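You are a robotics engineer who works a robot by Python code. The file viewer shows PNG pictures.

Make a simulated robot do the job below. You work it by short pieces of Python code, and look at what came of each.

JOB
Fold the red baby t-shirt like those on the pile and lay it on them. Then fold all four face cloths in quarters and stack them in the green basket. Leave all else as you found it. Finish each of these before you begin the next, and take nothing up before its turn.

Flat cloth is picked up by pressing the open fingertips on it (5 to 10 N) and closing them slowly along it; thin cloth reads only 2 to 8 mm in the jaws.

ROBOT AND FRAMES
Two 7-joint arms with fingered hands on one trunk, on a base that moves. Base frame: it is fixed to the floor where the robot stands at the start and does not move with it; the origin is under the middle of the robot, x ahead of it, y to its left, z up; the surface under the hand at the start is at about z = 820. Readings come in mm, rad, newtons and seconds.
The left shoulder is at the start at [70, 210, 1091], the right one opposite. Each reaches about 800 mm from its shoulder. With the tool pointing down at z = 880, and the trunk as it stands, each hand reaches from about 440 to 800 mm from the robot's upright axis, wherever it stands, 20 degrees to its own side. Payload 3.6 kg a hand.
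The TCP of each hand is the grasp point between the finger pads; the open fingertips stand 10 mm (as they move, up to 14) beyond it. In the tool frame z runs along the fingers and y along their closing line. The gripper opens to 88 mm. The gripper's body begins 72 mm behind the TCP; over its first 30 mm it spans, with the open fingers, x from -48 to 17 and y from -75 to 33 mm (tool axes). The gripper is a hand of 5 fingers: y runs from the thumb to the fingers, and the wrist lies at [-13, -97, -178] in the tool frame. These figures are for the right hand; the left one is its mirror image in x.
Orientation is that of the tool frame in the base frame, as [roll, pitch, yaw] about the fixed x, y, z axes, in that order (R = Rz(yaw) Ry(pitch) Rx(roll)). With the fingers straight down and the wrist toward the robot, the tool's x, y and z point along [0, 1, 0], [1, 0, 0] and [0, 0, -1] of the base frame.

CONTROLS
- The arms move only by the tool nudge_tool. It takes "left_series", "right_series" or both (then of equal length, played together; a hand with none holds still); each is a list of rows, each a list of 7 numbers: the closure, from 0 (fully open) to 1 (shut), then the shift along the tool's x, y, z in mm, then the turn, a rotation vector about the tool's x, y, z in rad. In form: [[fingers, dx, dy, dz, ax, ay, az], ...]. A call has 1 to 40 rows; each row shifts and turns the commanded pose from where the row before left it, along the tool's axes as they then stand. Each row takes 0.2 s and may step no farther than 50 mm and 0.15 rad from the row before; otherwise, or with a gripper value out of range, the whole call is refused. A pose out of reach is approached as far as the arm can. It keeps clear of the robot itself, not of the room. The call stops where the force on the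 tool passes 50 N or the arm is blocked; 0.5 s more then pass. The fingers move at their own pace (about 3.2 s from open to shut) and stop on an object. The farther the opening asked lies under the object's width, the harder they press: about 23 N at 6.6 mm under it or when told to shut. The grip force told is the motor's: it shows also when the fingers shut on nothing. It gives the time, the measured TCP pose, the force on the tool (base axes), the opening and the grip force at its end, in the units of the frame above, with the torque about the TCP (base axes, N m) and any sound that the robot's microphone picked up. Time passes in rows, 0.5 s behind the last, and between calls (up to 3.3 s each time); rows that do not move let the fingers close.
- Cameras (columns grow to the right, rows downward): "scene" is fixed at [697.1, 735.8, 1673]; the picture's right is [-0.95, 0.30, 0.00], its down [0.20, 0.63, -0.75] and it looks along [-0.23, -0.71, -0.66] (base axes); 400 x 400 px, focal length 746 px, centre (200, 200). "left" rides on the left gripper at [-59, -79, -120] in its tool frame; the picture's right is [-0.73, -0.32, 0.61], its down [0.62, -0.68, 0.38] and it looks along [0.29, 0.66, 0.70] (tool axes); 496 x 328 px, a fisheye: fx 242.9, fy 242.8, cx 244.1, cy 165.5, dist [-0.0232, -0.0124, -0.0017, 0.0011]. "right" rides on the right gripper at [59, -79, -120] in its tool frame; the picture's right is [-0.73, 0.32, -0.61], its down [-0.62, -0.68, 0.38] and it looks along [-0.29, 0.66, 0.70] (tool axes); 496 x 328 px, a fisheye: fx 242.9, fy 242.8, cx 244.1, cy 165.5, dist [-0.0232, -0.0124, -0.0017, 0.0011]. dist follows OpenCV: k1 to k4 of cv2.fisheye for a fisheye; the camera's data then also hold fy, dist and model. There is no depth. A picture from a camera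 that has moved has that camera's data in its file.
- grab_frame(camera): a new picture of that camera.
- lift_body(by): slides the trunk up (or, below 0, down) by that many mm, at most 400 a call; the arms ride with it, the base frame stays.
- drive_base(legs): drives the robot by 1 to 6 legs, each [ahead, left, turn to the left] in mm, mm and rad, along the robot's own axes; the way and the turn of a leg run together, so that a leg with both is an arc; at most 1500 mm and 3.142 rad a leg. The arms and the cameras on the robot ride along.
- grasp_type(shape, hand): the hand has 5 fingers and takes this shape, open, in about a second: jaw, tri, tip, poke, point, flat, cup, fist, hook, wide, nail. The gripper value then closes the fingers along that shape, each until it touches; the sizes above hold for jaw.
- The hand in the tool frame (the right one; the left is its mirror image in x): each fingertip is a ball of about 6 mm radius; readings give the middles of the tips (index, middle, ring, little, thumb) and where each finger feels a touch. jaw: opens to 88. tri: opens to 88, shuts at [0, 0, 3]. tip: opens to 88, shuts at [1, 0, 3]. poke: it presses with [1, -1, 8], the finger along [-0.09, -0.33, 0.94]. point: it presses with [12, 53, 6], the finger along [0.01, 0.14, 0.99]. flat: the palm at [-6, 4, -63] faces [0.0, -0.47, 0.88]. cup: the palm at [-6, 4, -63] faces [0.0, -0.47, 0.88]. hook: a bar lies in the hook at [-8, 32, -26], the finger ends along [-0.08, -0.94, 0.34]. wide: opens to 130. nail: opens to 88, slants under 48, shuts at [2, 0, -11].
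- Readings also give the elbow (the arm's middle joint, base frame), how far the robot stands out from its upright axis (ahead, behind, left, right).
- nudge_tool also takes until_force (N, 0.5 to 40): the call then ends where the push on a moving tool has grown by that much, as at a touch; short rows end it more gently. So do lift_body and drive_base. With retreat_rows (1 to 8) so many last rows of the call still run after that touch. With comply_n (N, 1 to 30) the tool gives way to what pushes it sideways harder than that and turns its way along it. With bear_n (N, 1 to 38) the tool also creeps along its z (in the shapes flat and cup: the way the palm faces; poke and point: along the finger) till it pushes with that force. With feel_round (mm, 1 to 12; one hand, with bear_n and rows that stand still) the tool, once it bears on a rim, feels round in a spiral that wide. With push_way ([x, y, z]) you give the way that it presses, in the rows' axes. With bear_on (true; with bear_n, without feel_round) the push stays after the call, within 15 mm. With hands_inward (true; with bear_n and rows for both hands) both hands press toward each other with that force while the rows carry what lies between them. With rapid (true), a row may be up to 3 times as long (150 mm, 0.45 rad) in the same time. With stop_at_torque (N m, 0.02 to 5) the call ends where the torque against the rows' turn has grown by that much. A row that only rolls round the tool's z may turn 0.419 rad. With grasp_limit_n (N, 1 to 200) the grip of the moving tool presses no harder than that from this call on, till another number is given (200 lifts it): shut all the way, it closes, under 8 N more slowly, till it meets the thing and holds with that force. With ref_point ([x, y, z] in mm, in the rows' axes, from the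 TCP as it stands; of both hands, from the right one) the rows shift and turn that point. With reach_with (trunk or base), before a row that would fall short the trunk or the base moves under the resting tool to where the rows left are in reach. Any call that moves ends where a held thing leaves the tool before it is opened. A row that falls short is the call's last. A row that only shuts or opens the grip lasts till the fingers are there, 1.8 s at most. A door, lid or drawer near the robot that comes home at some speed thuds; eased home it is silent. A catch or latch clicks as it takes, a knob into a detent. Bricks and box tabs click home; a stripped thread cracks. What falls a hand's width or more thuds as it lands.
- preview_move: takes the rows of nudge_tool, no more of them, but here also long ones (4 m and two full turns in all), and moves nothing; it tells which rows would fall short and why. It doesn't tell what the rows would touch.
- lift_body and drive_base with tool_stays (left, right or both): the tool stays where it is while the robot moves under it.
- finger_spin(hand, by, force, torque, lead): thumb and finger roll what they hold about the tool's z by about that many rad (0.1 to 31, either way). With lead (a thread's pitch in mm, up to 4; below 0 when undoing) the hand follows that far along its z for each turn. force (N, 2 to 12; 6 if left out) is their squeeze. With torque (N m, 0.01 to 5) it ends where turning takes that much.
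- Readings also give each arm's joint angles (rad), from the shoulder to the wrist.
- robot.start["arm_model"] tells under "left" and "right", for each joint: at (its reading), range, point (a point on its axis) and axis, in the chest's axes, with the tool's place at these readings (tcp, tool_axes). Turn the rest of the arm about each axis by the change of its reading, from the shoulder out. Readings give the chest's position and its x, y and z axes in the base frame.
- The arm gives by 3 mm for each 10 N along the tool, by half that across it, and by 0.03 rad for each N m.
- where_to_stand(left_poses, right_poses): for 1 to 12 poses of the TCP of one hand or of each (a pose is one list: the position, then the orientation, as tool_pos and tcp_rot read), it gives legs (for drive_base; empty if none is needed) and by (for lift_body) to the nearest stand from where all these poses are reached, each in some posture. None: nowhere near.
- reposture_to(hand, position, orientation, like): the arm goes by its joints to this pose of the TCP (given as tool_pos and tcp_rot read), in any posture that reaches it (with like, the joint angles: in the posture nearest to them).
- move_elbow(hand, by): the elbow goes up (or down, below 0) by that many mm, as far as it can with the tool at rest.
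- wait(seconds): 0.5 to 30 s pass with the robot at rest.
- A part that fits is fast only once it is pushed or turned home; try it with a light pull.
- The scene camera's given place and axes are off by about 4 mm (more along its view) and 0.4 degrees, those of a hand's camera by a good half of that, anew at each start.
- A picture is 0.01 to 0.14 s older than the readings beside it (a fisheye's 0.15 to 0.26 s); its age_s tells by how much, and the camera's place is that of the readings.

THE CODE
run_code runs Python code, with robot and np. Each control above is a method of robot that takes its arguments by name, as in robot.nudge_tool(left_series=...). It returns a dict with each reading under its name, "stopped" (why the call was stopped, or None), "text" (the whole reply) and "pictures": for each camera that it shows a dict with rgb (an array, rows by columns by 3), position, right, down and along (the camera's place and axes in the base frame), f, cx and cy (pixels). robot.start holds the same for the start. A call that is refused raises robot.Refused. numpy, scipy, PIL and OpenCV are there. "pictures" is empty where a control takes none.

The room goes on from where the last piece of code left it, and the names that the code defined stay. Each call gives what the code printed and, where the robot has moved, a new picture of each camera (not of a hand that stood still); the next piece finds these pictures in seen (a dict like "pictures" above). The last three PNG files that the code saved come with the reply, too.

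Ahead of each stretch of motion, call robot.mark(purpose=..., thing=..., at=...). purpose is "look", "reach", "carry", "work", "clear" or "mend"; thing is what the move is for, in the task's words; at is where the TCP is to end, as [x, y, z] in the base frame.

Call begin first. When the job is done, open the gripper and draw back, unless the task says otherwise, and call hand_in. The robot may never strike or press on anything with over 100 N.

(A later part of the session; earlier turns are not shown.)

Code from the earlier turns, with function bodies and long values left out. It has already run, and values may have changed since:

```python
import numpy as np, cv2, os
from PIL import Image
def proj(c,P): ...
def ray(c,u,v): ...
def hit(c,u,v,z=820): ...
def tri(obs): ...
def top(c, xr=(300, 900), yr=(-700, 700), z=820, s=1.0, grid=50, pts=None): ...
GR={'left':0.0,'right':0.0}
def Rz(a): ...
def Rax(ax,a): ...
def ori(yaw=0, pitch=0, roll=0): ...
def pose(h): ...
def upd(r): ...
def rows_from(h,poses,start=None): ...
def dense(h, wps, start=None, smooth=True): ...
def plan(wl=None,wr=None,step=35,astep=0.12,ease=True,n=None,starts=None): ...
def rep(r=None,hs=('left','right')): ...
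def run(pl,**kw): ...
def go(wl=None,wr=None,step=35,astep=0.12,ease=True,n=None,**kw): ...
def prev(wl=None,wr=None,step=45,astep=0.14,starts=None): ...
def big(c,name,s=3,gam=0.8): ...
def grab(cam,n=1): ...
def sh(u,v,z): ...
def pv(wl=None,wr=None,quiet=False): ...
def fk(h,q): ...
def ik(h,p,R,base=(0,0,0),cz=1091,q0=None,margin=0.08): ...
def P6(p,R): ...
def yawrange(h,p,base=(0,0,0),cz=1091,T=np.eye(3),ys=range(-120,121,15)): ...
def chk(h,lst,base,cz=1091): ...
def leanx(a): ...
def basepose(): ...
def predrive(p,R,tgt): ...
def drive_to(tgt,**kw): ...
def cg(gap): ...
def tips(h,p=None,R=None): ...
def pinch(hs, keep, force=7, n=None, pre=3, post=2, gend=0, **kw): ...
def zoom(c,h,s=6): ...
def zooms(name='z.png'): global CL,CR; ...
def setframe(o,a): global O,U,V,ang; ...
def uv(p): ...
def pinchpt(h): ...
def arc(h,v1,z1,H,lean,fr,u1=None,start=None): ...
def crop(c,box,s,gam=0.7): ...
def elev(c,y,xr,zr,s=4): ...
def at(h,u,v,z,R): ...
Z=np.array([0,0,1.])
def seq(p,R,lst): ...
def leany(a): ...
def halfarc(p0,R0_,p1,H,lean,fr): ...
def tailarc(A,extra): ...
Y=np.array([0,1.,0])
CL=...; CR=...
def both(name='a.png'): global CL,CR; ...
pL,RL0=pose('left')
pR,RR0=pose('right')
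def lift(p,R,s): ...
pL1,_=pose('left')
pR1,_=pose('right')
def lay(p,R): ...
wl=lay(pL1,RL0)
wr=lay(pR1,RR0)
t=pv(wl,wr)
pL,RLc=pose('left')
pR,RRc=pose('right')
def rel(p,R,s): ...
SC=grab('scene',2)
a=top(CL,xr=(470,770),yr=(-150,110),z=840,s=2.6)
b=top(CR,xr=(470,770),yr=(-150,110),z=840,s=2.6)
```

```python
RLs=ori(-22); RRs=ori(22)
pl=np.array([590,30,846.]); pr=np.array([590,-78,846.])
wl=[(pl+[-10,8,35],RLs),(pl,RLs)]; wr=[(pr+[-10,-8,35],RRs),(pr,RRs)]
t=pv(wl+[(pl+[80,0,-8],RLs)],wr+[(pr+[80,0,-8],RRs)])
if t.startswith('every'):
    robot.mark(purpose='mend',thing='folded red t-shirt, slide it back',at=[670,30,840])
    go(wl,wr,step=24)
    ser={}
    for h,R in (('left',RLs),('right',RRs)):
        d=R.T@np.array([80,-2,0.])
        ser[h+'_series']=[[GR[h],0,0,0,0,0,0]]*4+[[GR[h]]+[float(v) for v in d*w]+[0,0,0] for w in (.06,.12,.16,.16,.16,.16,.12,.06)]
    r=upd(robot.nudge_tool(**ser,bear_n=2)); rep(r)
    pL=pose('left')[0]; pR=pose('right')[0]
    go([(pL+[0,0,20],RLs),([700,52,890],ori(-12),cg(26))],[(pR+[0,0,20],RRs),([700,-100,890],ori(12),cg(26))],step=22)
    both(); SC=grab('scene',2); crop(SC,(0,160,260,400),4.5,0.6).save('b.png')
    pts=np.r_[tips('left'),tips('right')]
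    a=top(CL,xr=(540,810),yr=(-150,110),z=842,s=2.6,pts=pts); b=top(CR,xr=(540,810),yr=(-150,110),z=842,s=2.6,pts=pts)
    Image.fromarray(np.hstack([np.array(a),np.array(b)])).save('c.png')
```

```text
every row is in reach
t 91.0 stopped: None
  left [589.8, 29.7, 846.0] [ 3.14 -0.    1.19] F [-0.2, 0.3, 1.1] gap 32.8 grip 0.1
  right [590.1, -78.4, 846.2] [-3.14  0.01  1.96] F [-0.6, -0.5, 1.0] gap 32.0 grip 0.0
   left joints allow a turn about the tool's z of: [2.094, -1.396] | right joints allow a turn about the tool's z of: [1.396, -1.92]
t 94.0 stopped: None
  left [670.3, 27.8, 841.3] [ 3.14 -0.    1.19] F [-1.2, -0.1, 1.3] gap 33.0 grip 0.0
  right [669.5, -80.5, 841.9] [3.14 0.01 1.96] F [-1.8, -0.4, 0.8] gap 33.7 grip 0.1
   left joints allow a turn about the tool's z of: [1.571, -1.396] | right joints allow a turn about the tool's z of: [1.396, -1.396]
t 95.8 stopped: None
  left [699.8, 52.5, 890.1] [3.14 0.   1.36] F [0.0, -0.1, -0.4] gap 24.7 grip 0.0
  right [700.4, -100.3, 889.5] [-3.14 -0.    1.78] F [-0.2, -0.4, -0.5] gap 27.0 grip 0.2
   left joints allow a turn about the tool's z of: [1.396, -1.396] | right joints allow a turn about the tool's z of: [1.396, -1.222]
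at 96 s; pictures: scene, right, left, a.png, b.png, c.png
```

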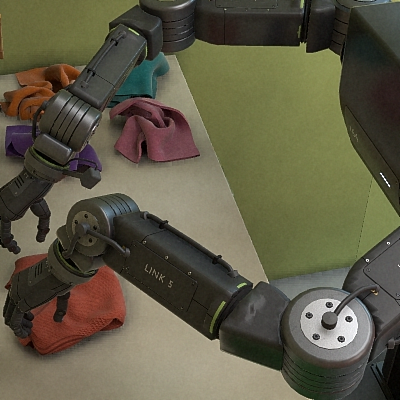

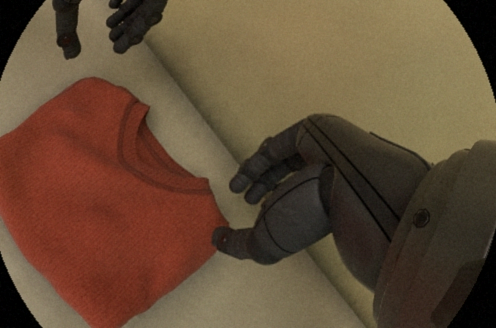

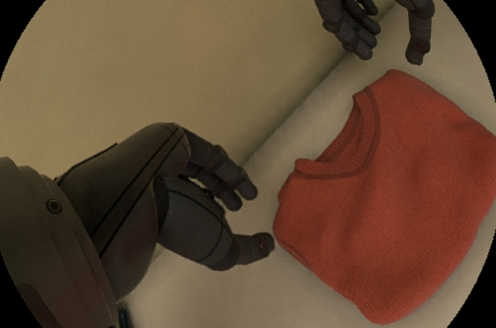

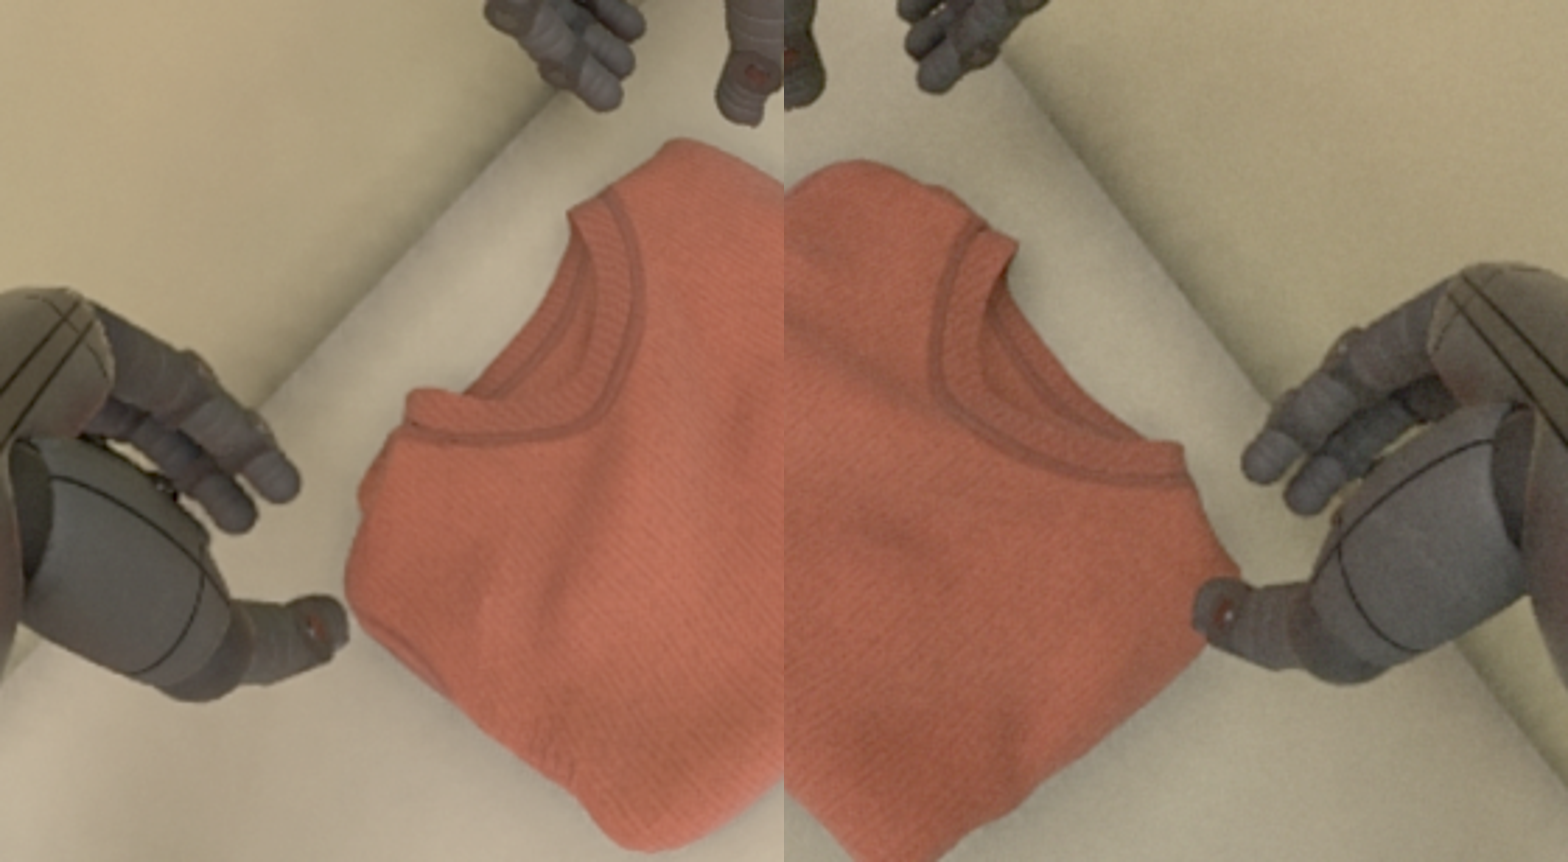

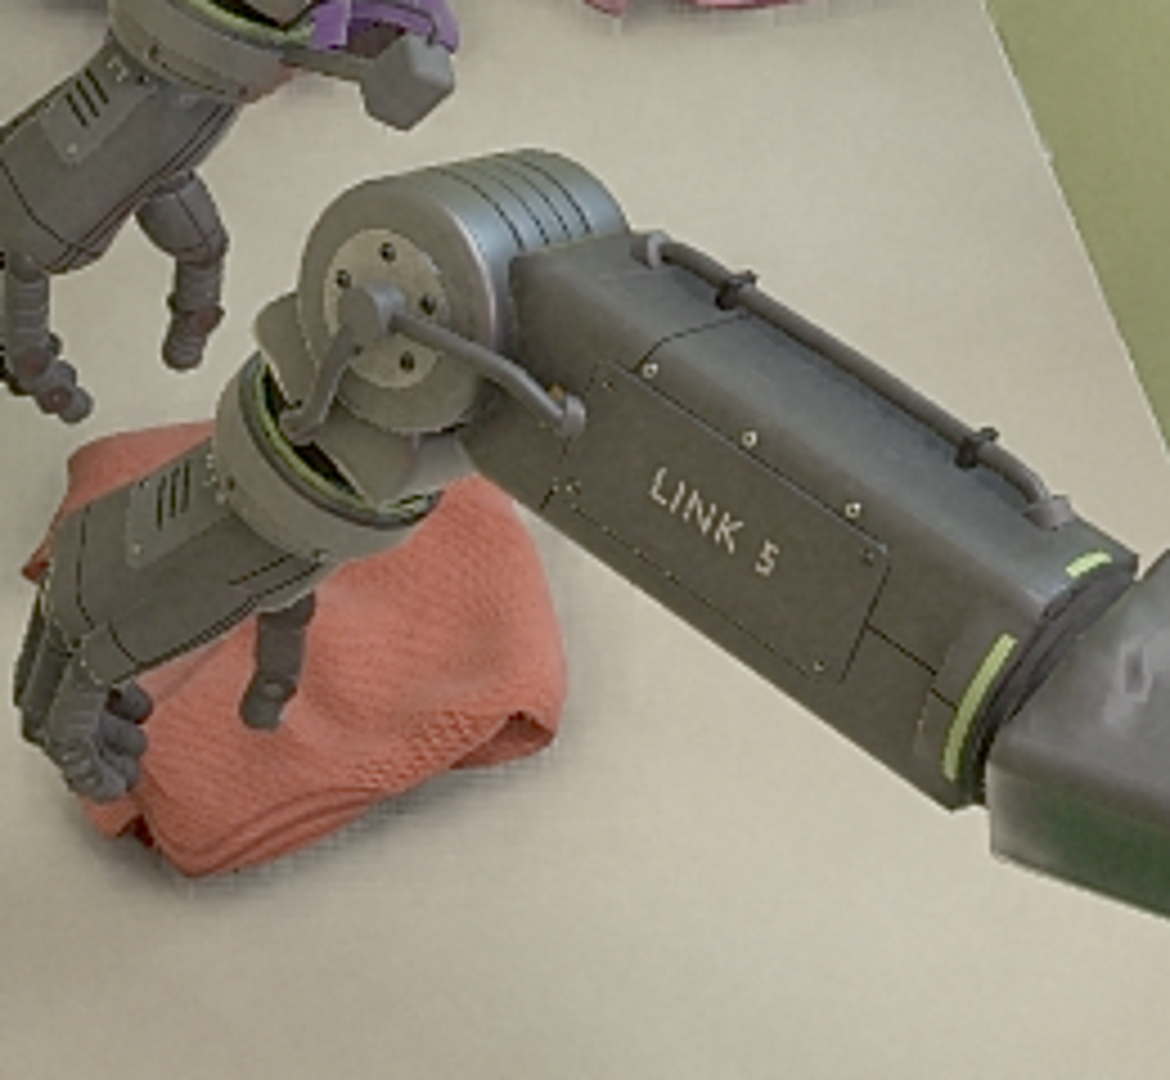

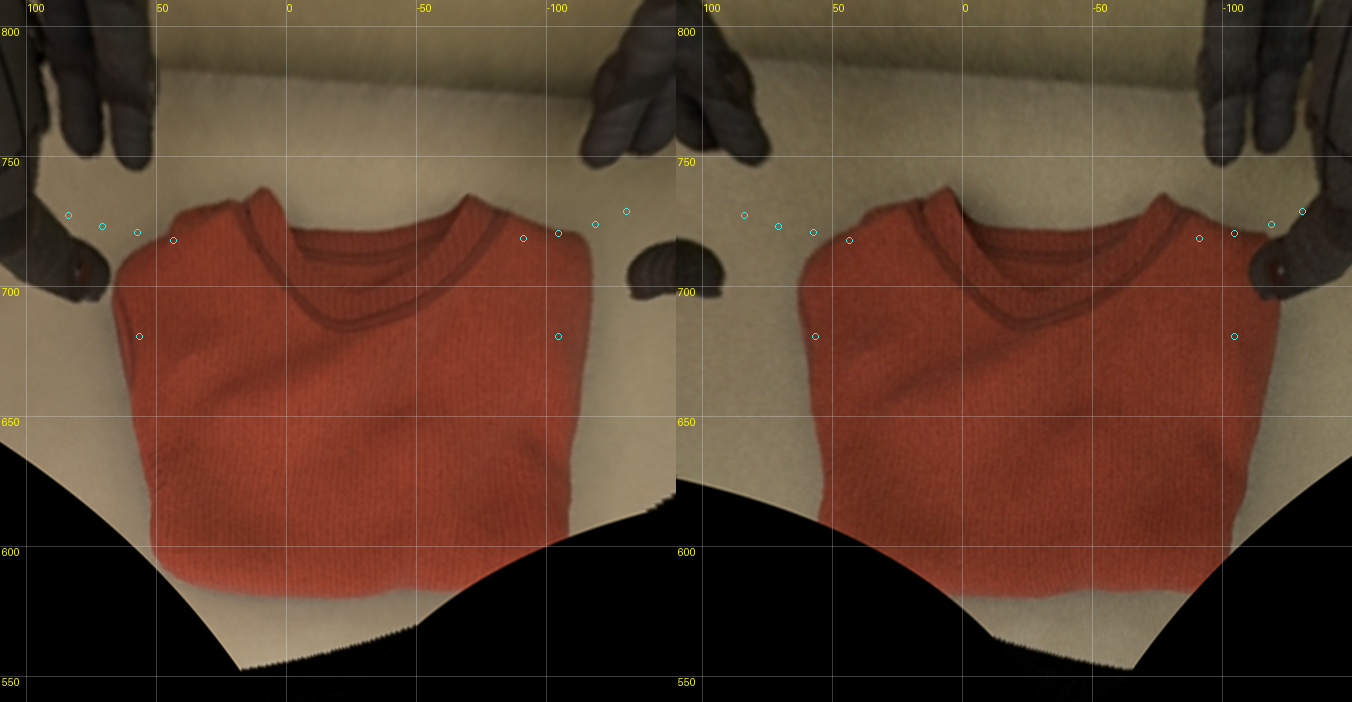

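```python
RLn=ori(-14,-4); RRn=ori(14,-4)
pl=np.array([699,45,845.]); pr=np.array([704,-97,845.])
wl=[(pl+[0,0,18],RLn,cg(30)),(pl,RLn)]; wr=[(pr+[0,0,18],RRn,cg(30)),(pr,RRn)]
robot.mark(purpose='mend',thing='red t-shirt, reopen the half fold',at=[445,45,845])
go(wl,wr,step=16)
r=pinch(('left','right'),{'left':-1.0,'right':-1.0},force=4,grasp_limit_n=18)
pL=pose('left')[0]; pR=pose('right')[0]
go([(pL+[-2,0,25],None),(pL+[-14,0,58],None)],[(pR+[-2,0,25],None),(pR+[-14,0,58],None)],step=14)
both(); SC=grab('scene',2); crop(SC,(0,160,260,400),4.5,0.6).save('b.png')
```

```text
t 97.1 stopped: None
  left [699.5, 44.9, 844.6] [-3.07 -0.    1.33] F [0.1, -0.5, 0.4] gap 28.2 grip 0.0
  right [704.8, -96.7, 845.1] [-3.08  0.    1.82] F [-0.3, -0.3, 0.5] gap 30.4 grip 0.0
   left joints allow a turn about the tool's z of: [1.396, -1.396] | right joints allow a turn about the tool's z of: [1.222, -1.047]
t 100.1 stopped: None
  left [686.6, 47.9, 835.6] [-3.07 -0.    1.33] F [0.5, -0.7, 0.8] gap 0.0 grip 17.6
  right [691.5, -100.4, 836.8] [-3.08  0.    1.82] F [0.5, -0.2, 2.9] gap 8.7 grip 18.7
   left_mean force: [0.54, -0.7, 0.88] | right_mean force: [0.59, 0.06, 2.36] | left joints allow a turn about the tool's z of: [1.396, -1.396] | right joints allow a turn about the tool's z of: [1.396, -1.222]
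left [[-6.5, 1.6, 4.0], [10.1, 1.3, 4.3], [23.1, -1.8, -0.7], [35.6, 0.8, -10.5], [1.3, 0.7, 1.7]]
right [[6.2, 10.5, 3.8], [-8.3, 9.9, 3.3], [-22.7, 5.2, 0.6], [-35.5, 6.6, -9.6], [2.9, -2.9, -1.4]]
t 102.1 stopped: None
  left [672.6, 48.0, 893.2] [-3.07 -0.    1.33] F [-0.2, -0.3, 0.1] gap 0.0 grip 2.5
  right [678.1, -100.7, 893.3] [-3.08  0.    1.82] F [-0.4, -0.2, -0.9] gap 8.5 grip 17.7
   left joints allow a turn about the tool's z of: [1.396, -1.396] | right joints allow a turn about the tool's z of: [1.396, -1.396]
at 102 s; pictures: scene, right, left, a.png, b.png
```

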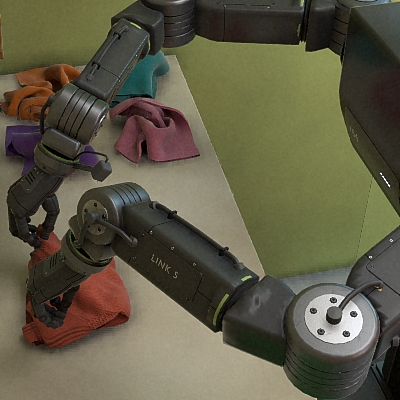

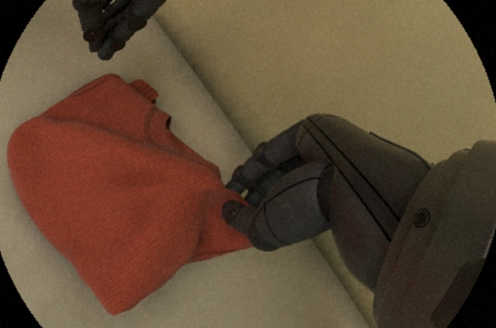

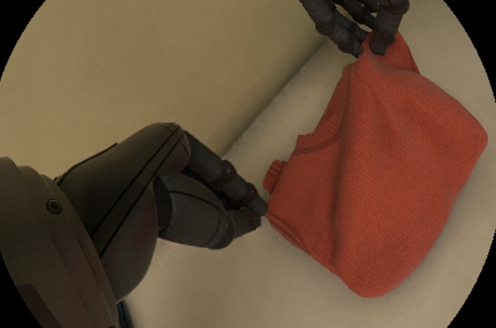

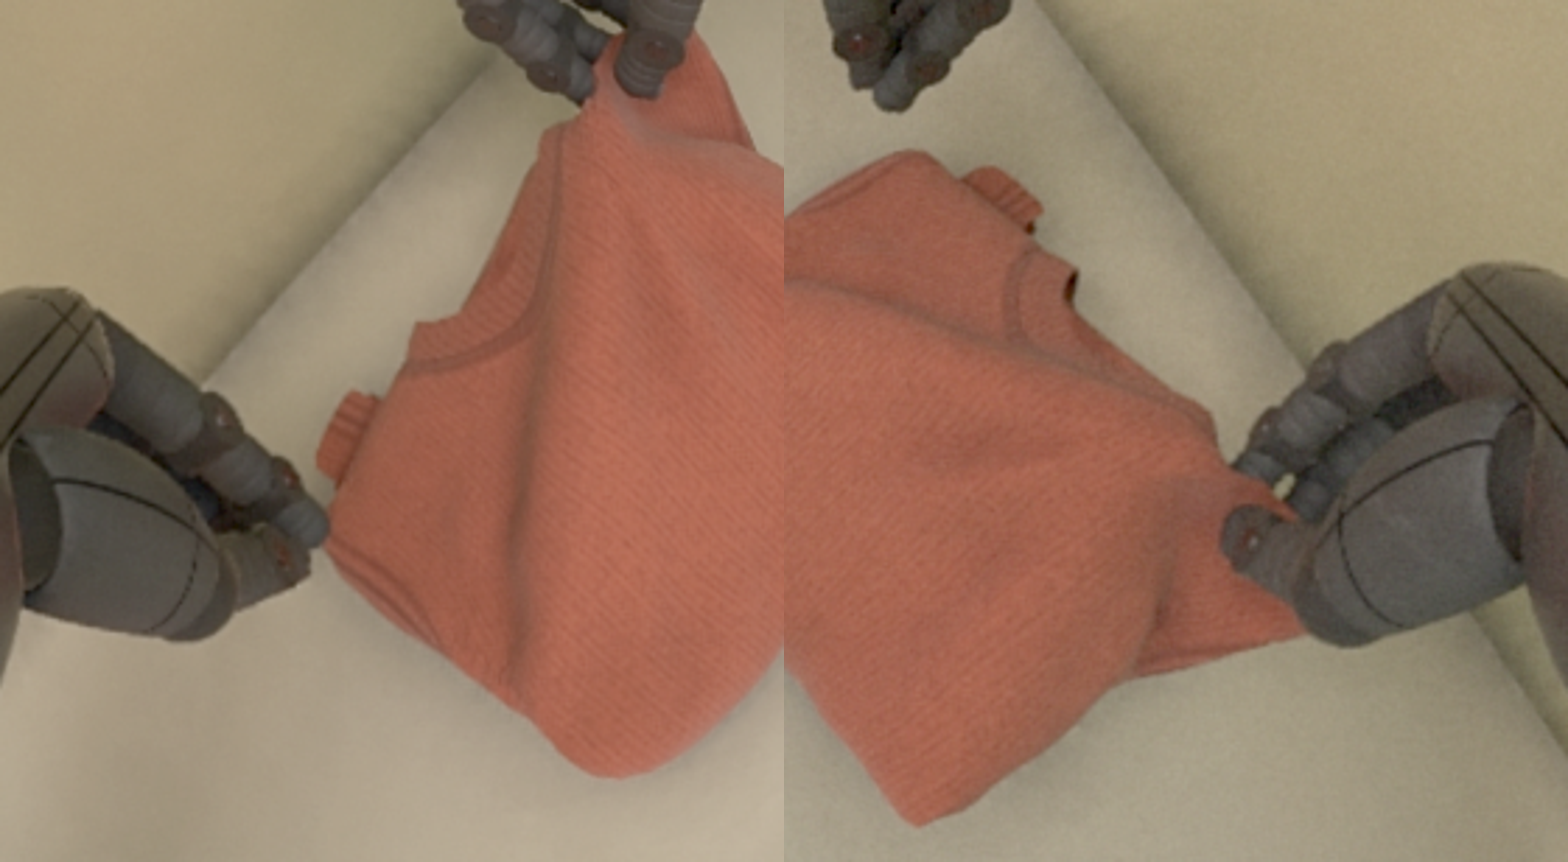

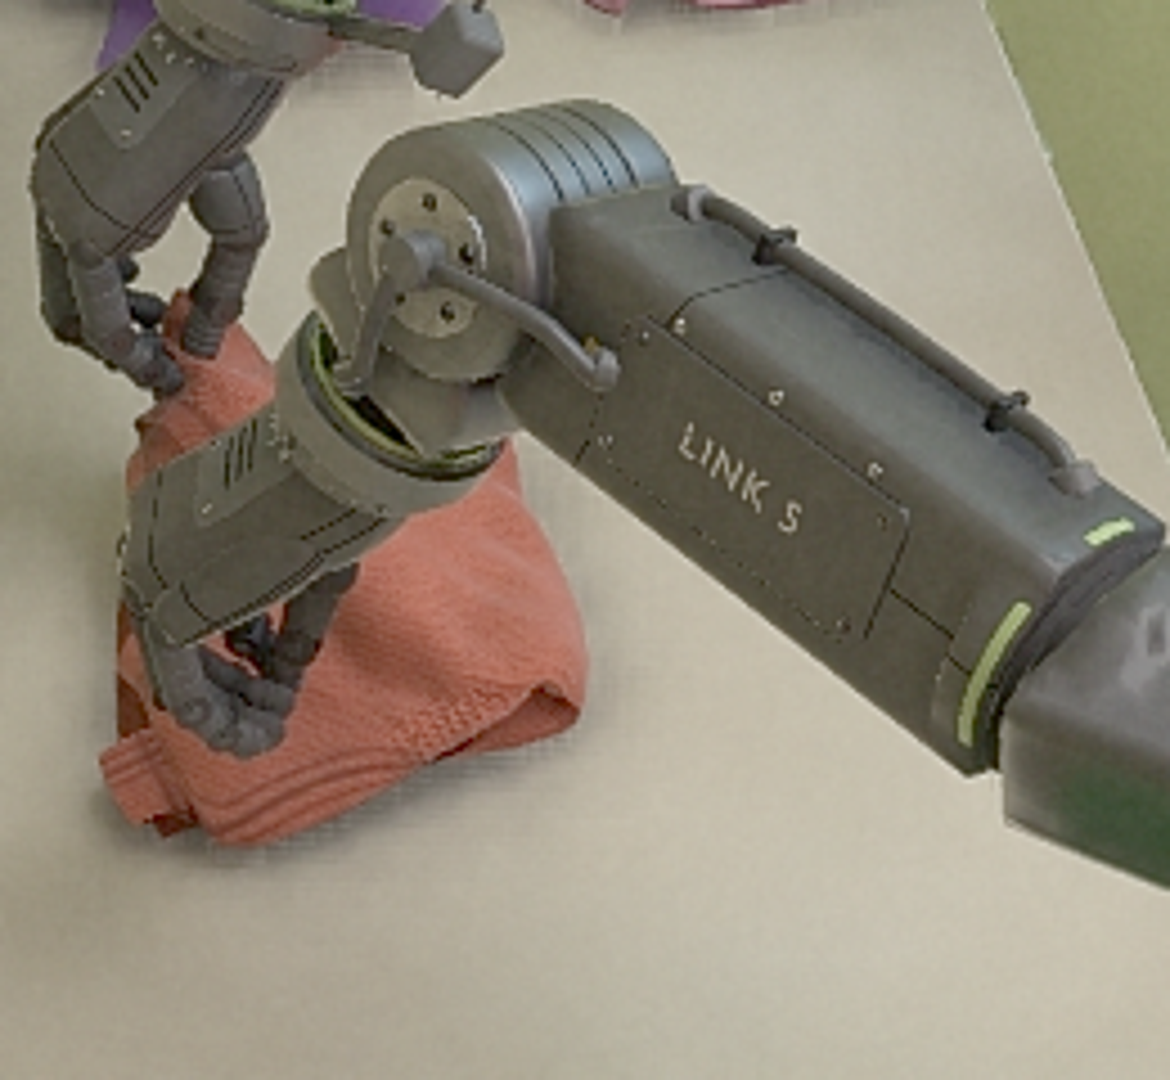

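```python
a=top(CL,xr=(540,810),yr=(-150,110),z=835,s=2.6); b=top(CR,xr=(540,810),yr=(-150,110),z=835,s=2.6)
Image.fromarray(np.hstack([np.array(a),np.array(b)])).save('c.png')
print(tri([(CL,267,208),(CR,112,74)]),tri([(CL,299,136),(CR,170,117)]),tri([(CL,286,161),(CR,155,104)]))
```

```text
(array([696.29093344,  51.48411642, 843.42240872]), [0.1, 0.1]) (array([717.97642418, -14.41084466, 844.28145844]), [0.5, 0.5]) (array([726.75074696,  10.61899317, 824.20329596]), [1.1, 1.1])
at 102 s; pictures: c.png
```

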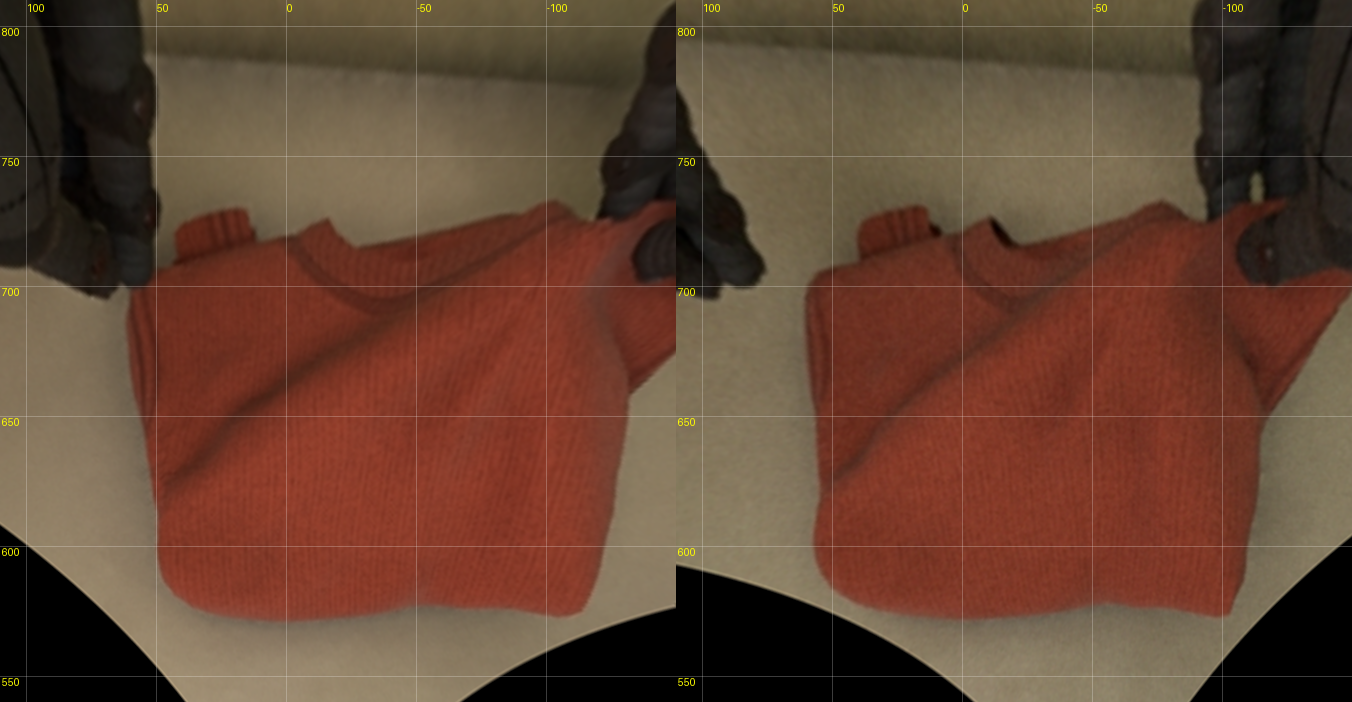

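```python
RLn=ori(-14,-3)
pl=np.array([690,35,842.])
p0=pose('left')[0]
run({'left':[(p0*.75+pl*.25+[0,0,8],RLn,cg(32)),(p0*.5+pl*.5+[0,0,14],RLn,cg(32)),(p0*.2+pl*.8+[0,0,20],RLn,cg(32)),(pl+[0,0,22],RLn,cg(32)),(pl+[0,0,12],RLn,cg(32)),(pl,RLn,cg(32))]})
r=pinch(('left',),{'left':-1.0},force=6,pre=4,grasp_limit_n=18)
both()
```

```text
t 103.9 stopped: None
  left [690.2, 35.0, 842.6] [-3.09  0.    1.33] F [0.5, -0.3, 0.2] gap 31.1 grip 6.5
   left joints allow a turn about the tool's z of: [1.396, -0.873]
t 107.3 stopped: None
  left [676.8, 37.4, 833.3] [-3.09  0.    1.33] F [1.5, -1.2, 6.4] gap 7.5 grip 18.3
   left_mean force: [1.73, -1.23, 5.63] | right_mean force: [-0.3, -0.16, -0.76] | left joints allow a turn about the tool's z of: [1.571, -0.873]
left [[-5.7, 10.9, 2.5], [10.2, 8.9, 2.7], [23.2, 6.1, -1.0], [35.9, 7.5, -10.3], [-1.5, -1.0, -1.1]]
at 107 s; pictures: scene, left, a.png
```

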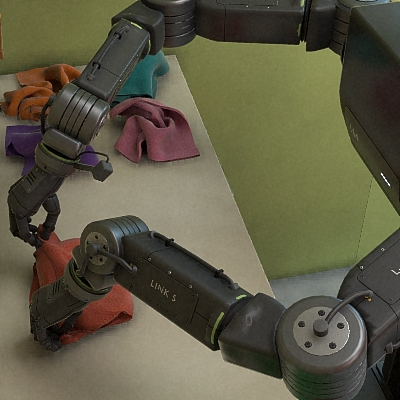

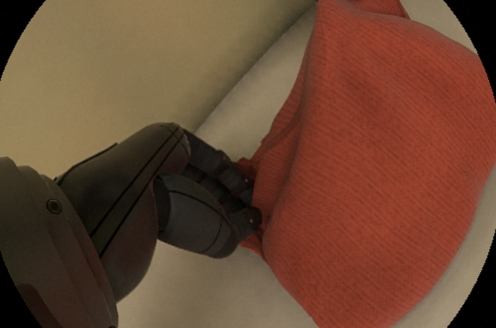

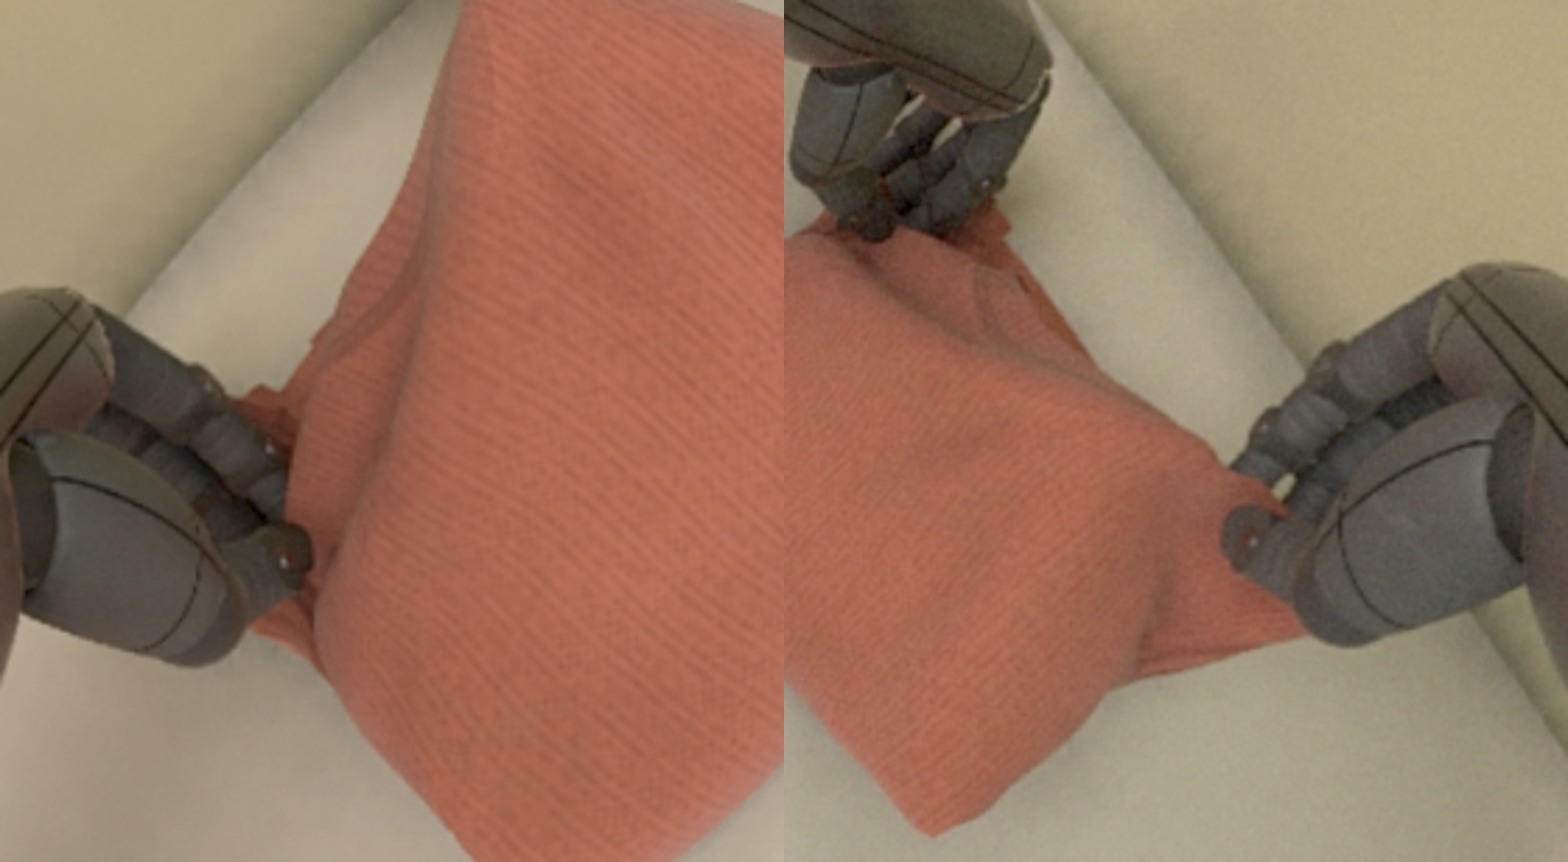

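```python
wl=[([672,42,880],ori(-16,-2)),([645,47,935],ori(-20,0)),([590,50,965],ori(-26,4))]
wr=[([674,-100,905],ori(16,-2)),([645,-100,940],ori(20,0)),([590,-100,965],ori(26,4))]
wl2=[([520,50,940],ori(-36,8)),([465,50,890],ori(-46,10)),([440,50,848],ori(-52,10))]
wr2=[([520,-100,940],ori(36,8)),([465,-100,890],ori(46,10)),([440,-100,848],ori(52,10))]
t=pv(wl+wl2,wr+wr2)
go(wl,wr,step=18)
both(); SC=grab('scene',2); crop(SC,(0,120,260,400),4.5,0.6).save('b.png')
```

```text
every row is in reach
t 110.2 stopped: None
  left [590.1, 50.4, 962.8] [3.07 0.   1.12] F [0.1, -0.6, 0.1] gap 6.0 grip 18.1
  right [590.5, -100.7, 964.8] [ 3.07 -0.    2.02] F [-0.5, 0.0, -0.6] gap 8.3 grip 17.9
   left joints allow a turn about the tool's z of: [1.92, -1.92] | right joints allow a turn about the tool's z of: [1.92, -1.745]
at 111 s; pictures: scene, right, left, a.png, b.png
```

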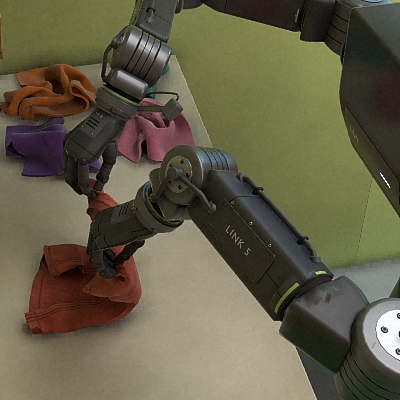

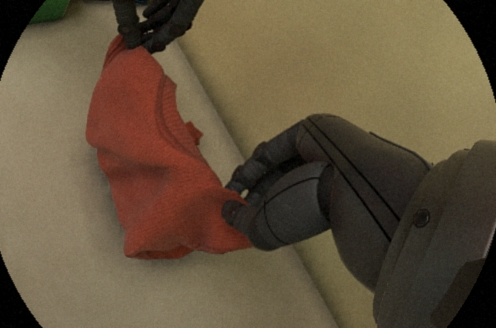

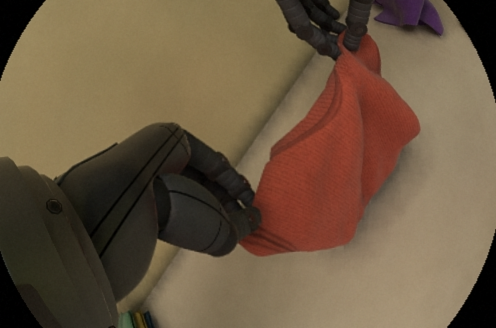

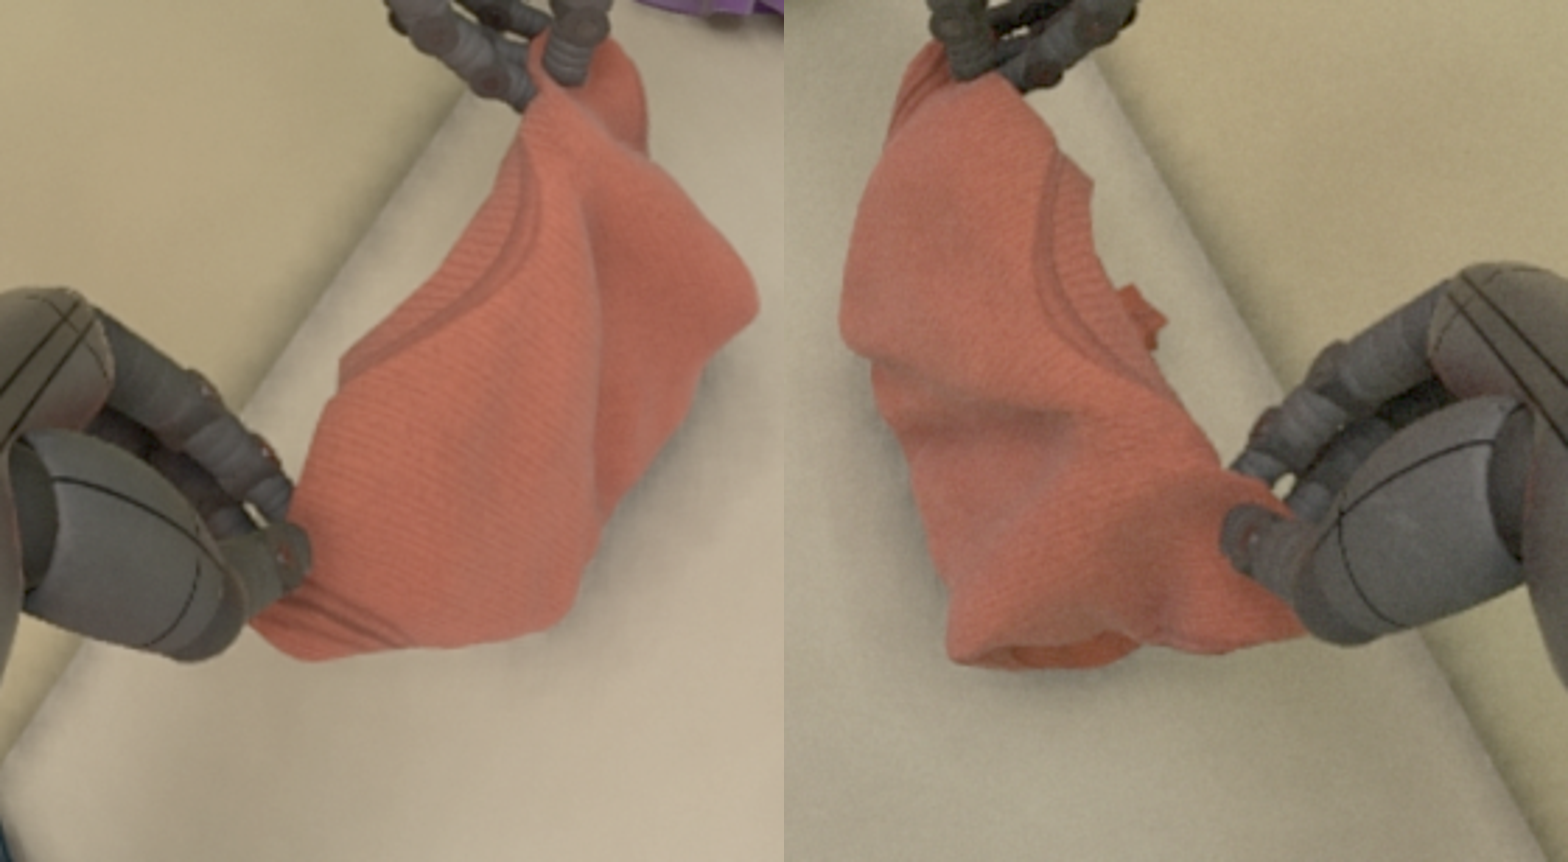

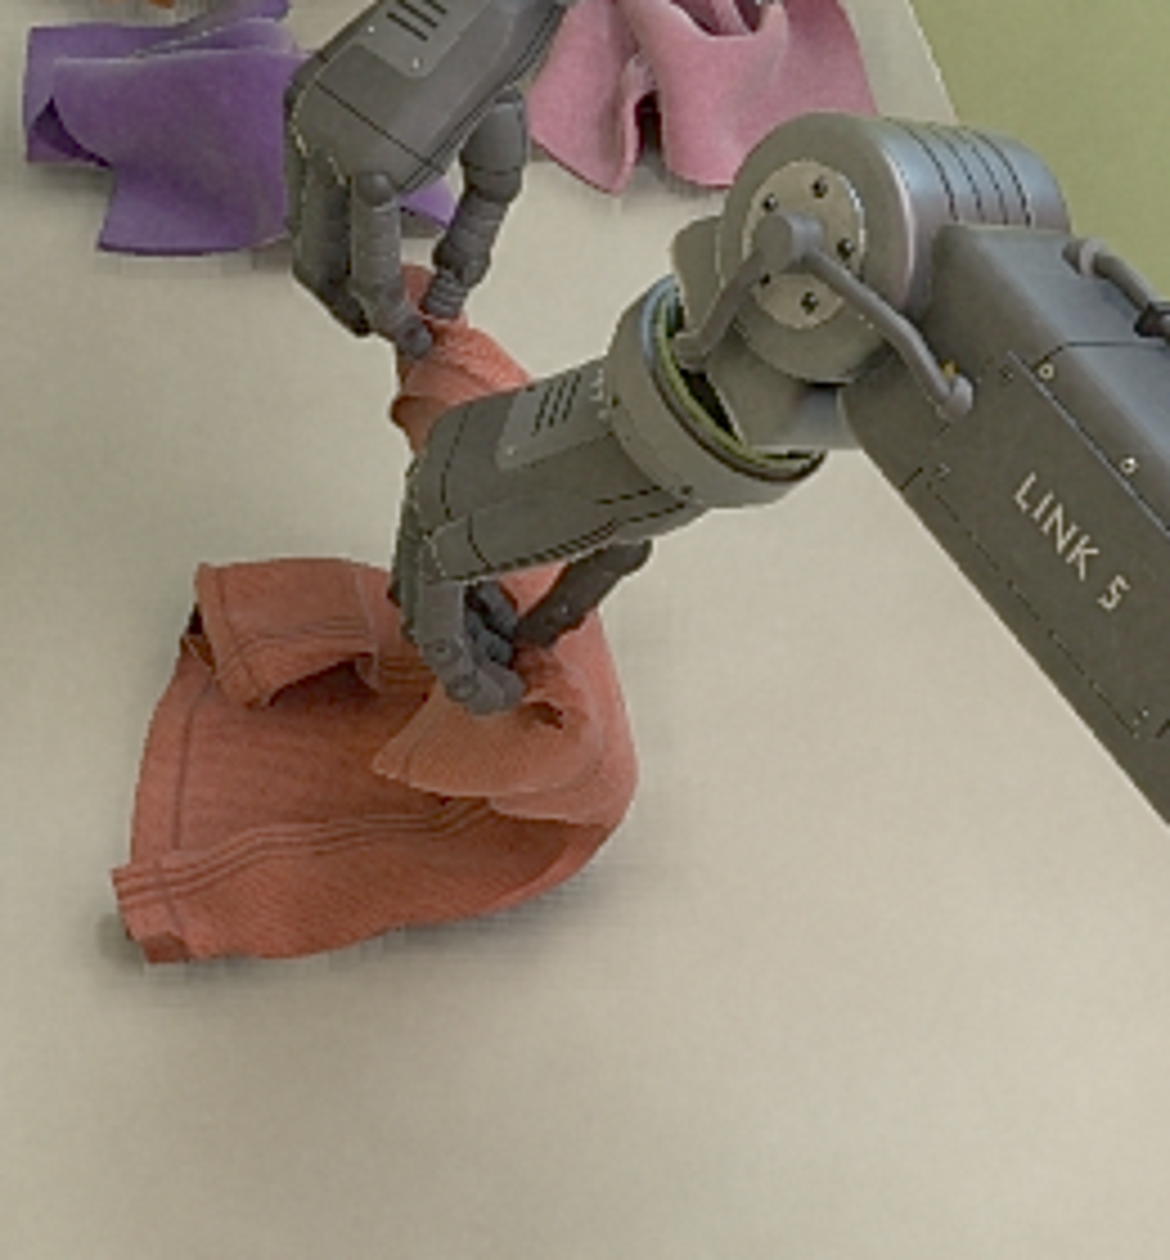

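```python
wl2=[([520,50,945],ori(-36,8)),([462,50,895],ori(-46,10)),([432,50,846],ori(-52,10))]
wr2=[([520,-100,945],ori(36,8)),([462,-100,895],ori(46,10)),([432,-100,846],ori(52,10))]
t=pv(wl2,wr2)
go(wl2,wr2,step=20)
both(); SC=grab('scene',2); crop(SC,(0,160,280,400),4.5,0.6).save('b.png')
```

```text
every row is in reach
t 113.9 stopped: None
  left [433.6, 49.9, 845.3] [2.97 0.   0.66] F [0.4, -1.0, 1.0] gap 5.8 grip 18.2
  right [432.1, -100.2, 845.7] [2.97 0.   2.48] F [0.3, 0.5, 0.0] gap 7.8 grip 17.9
   left joints allow a turn about the tool's z of: [4.014, 0.0] | right joints allow a turn about the tool's z of: [0.349, -0.349]
at 114 s; pictures: scene, right, left, a.png, b.png
```

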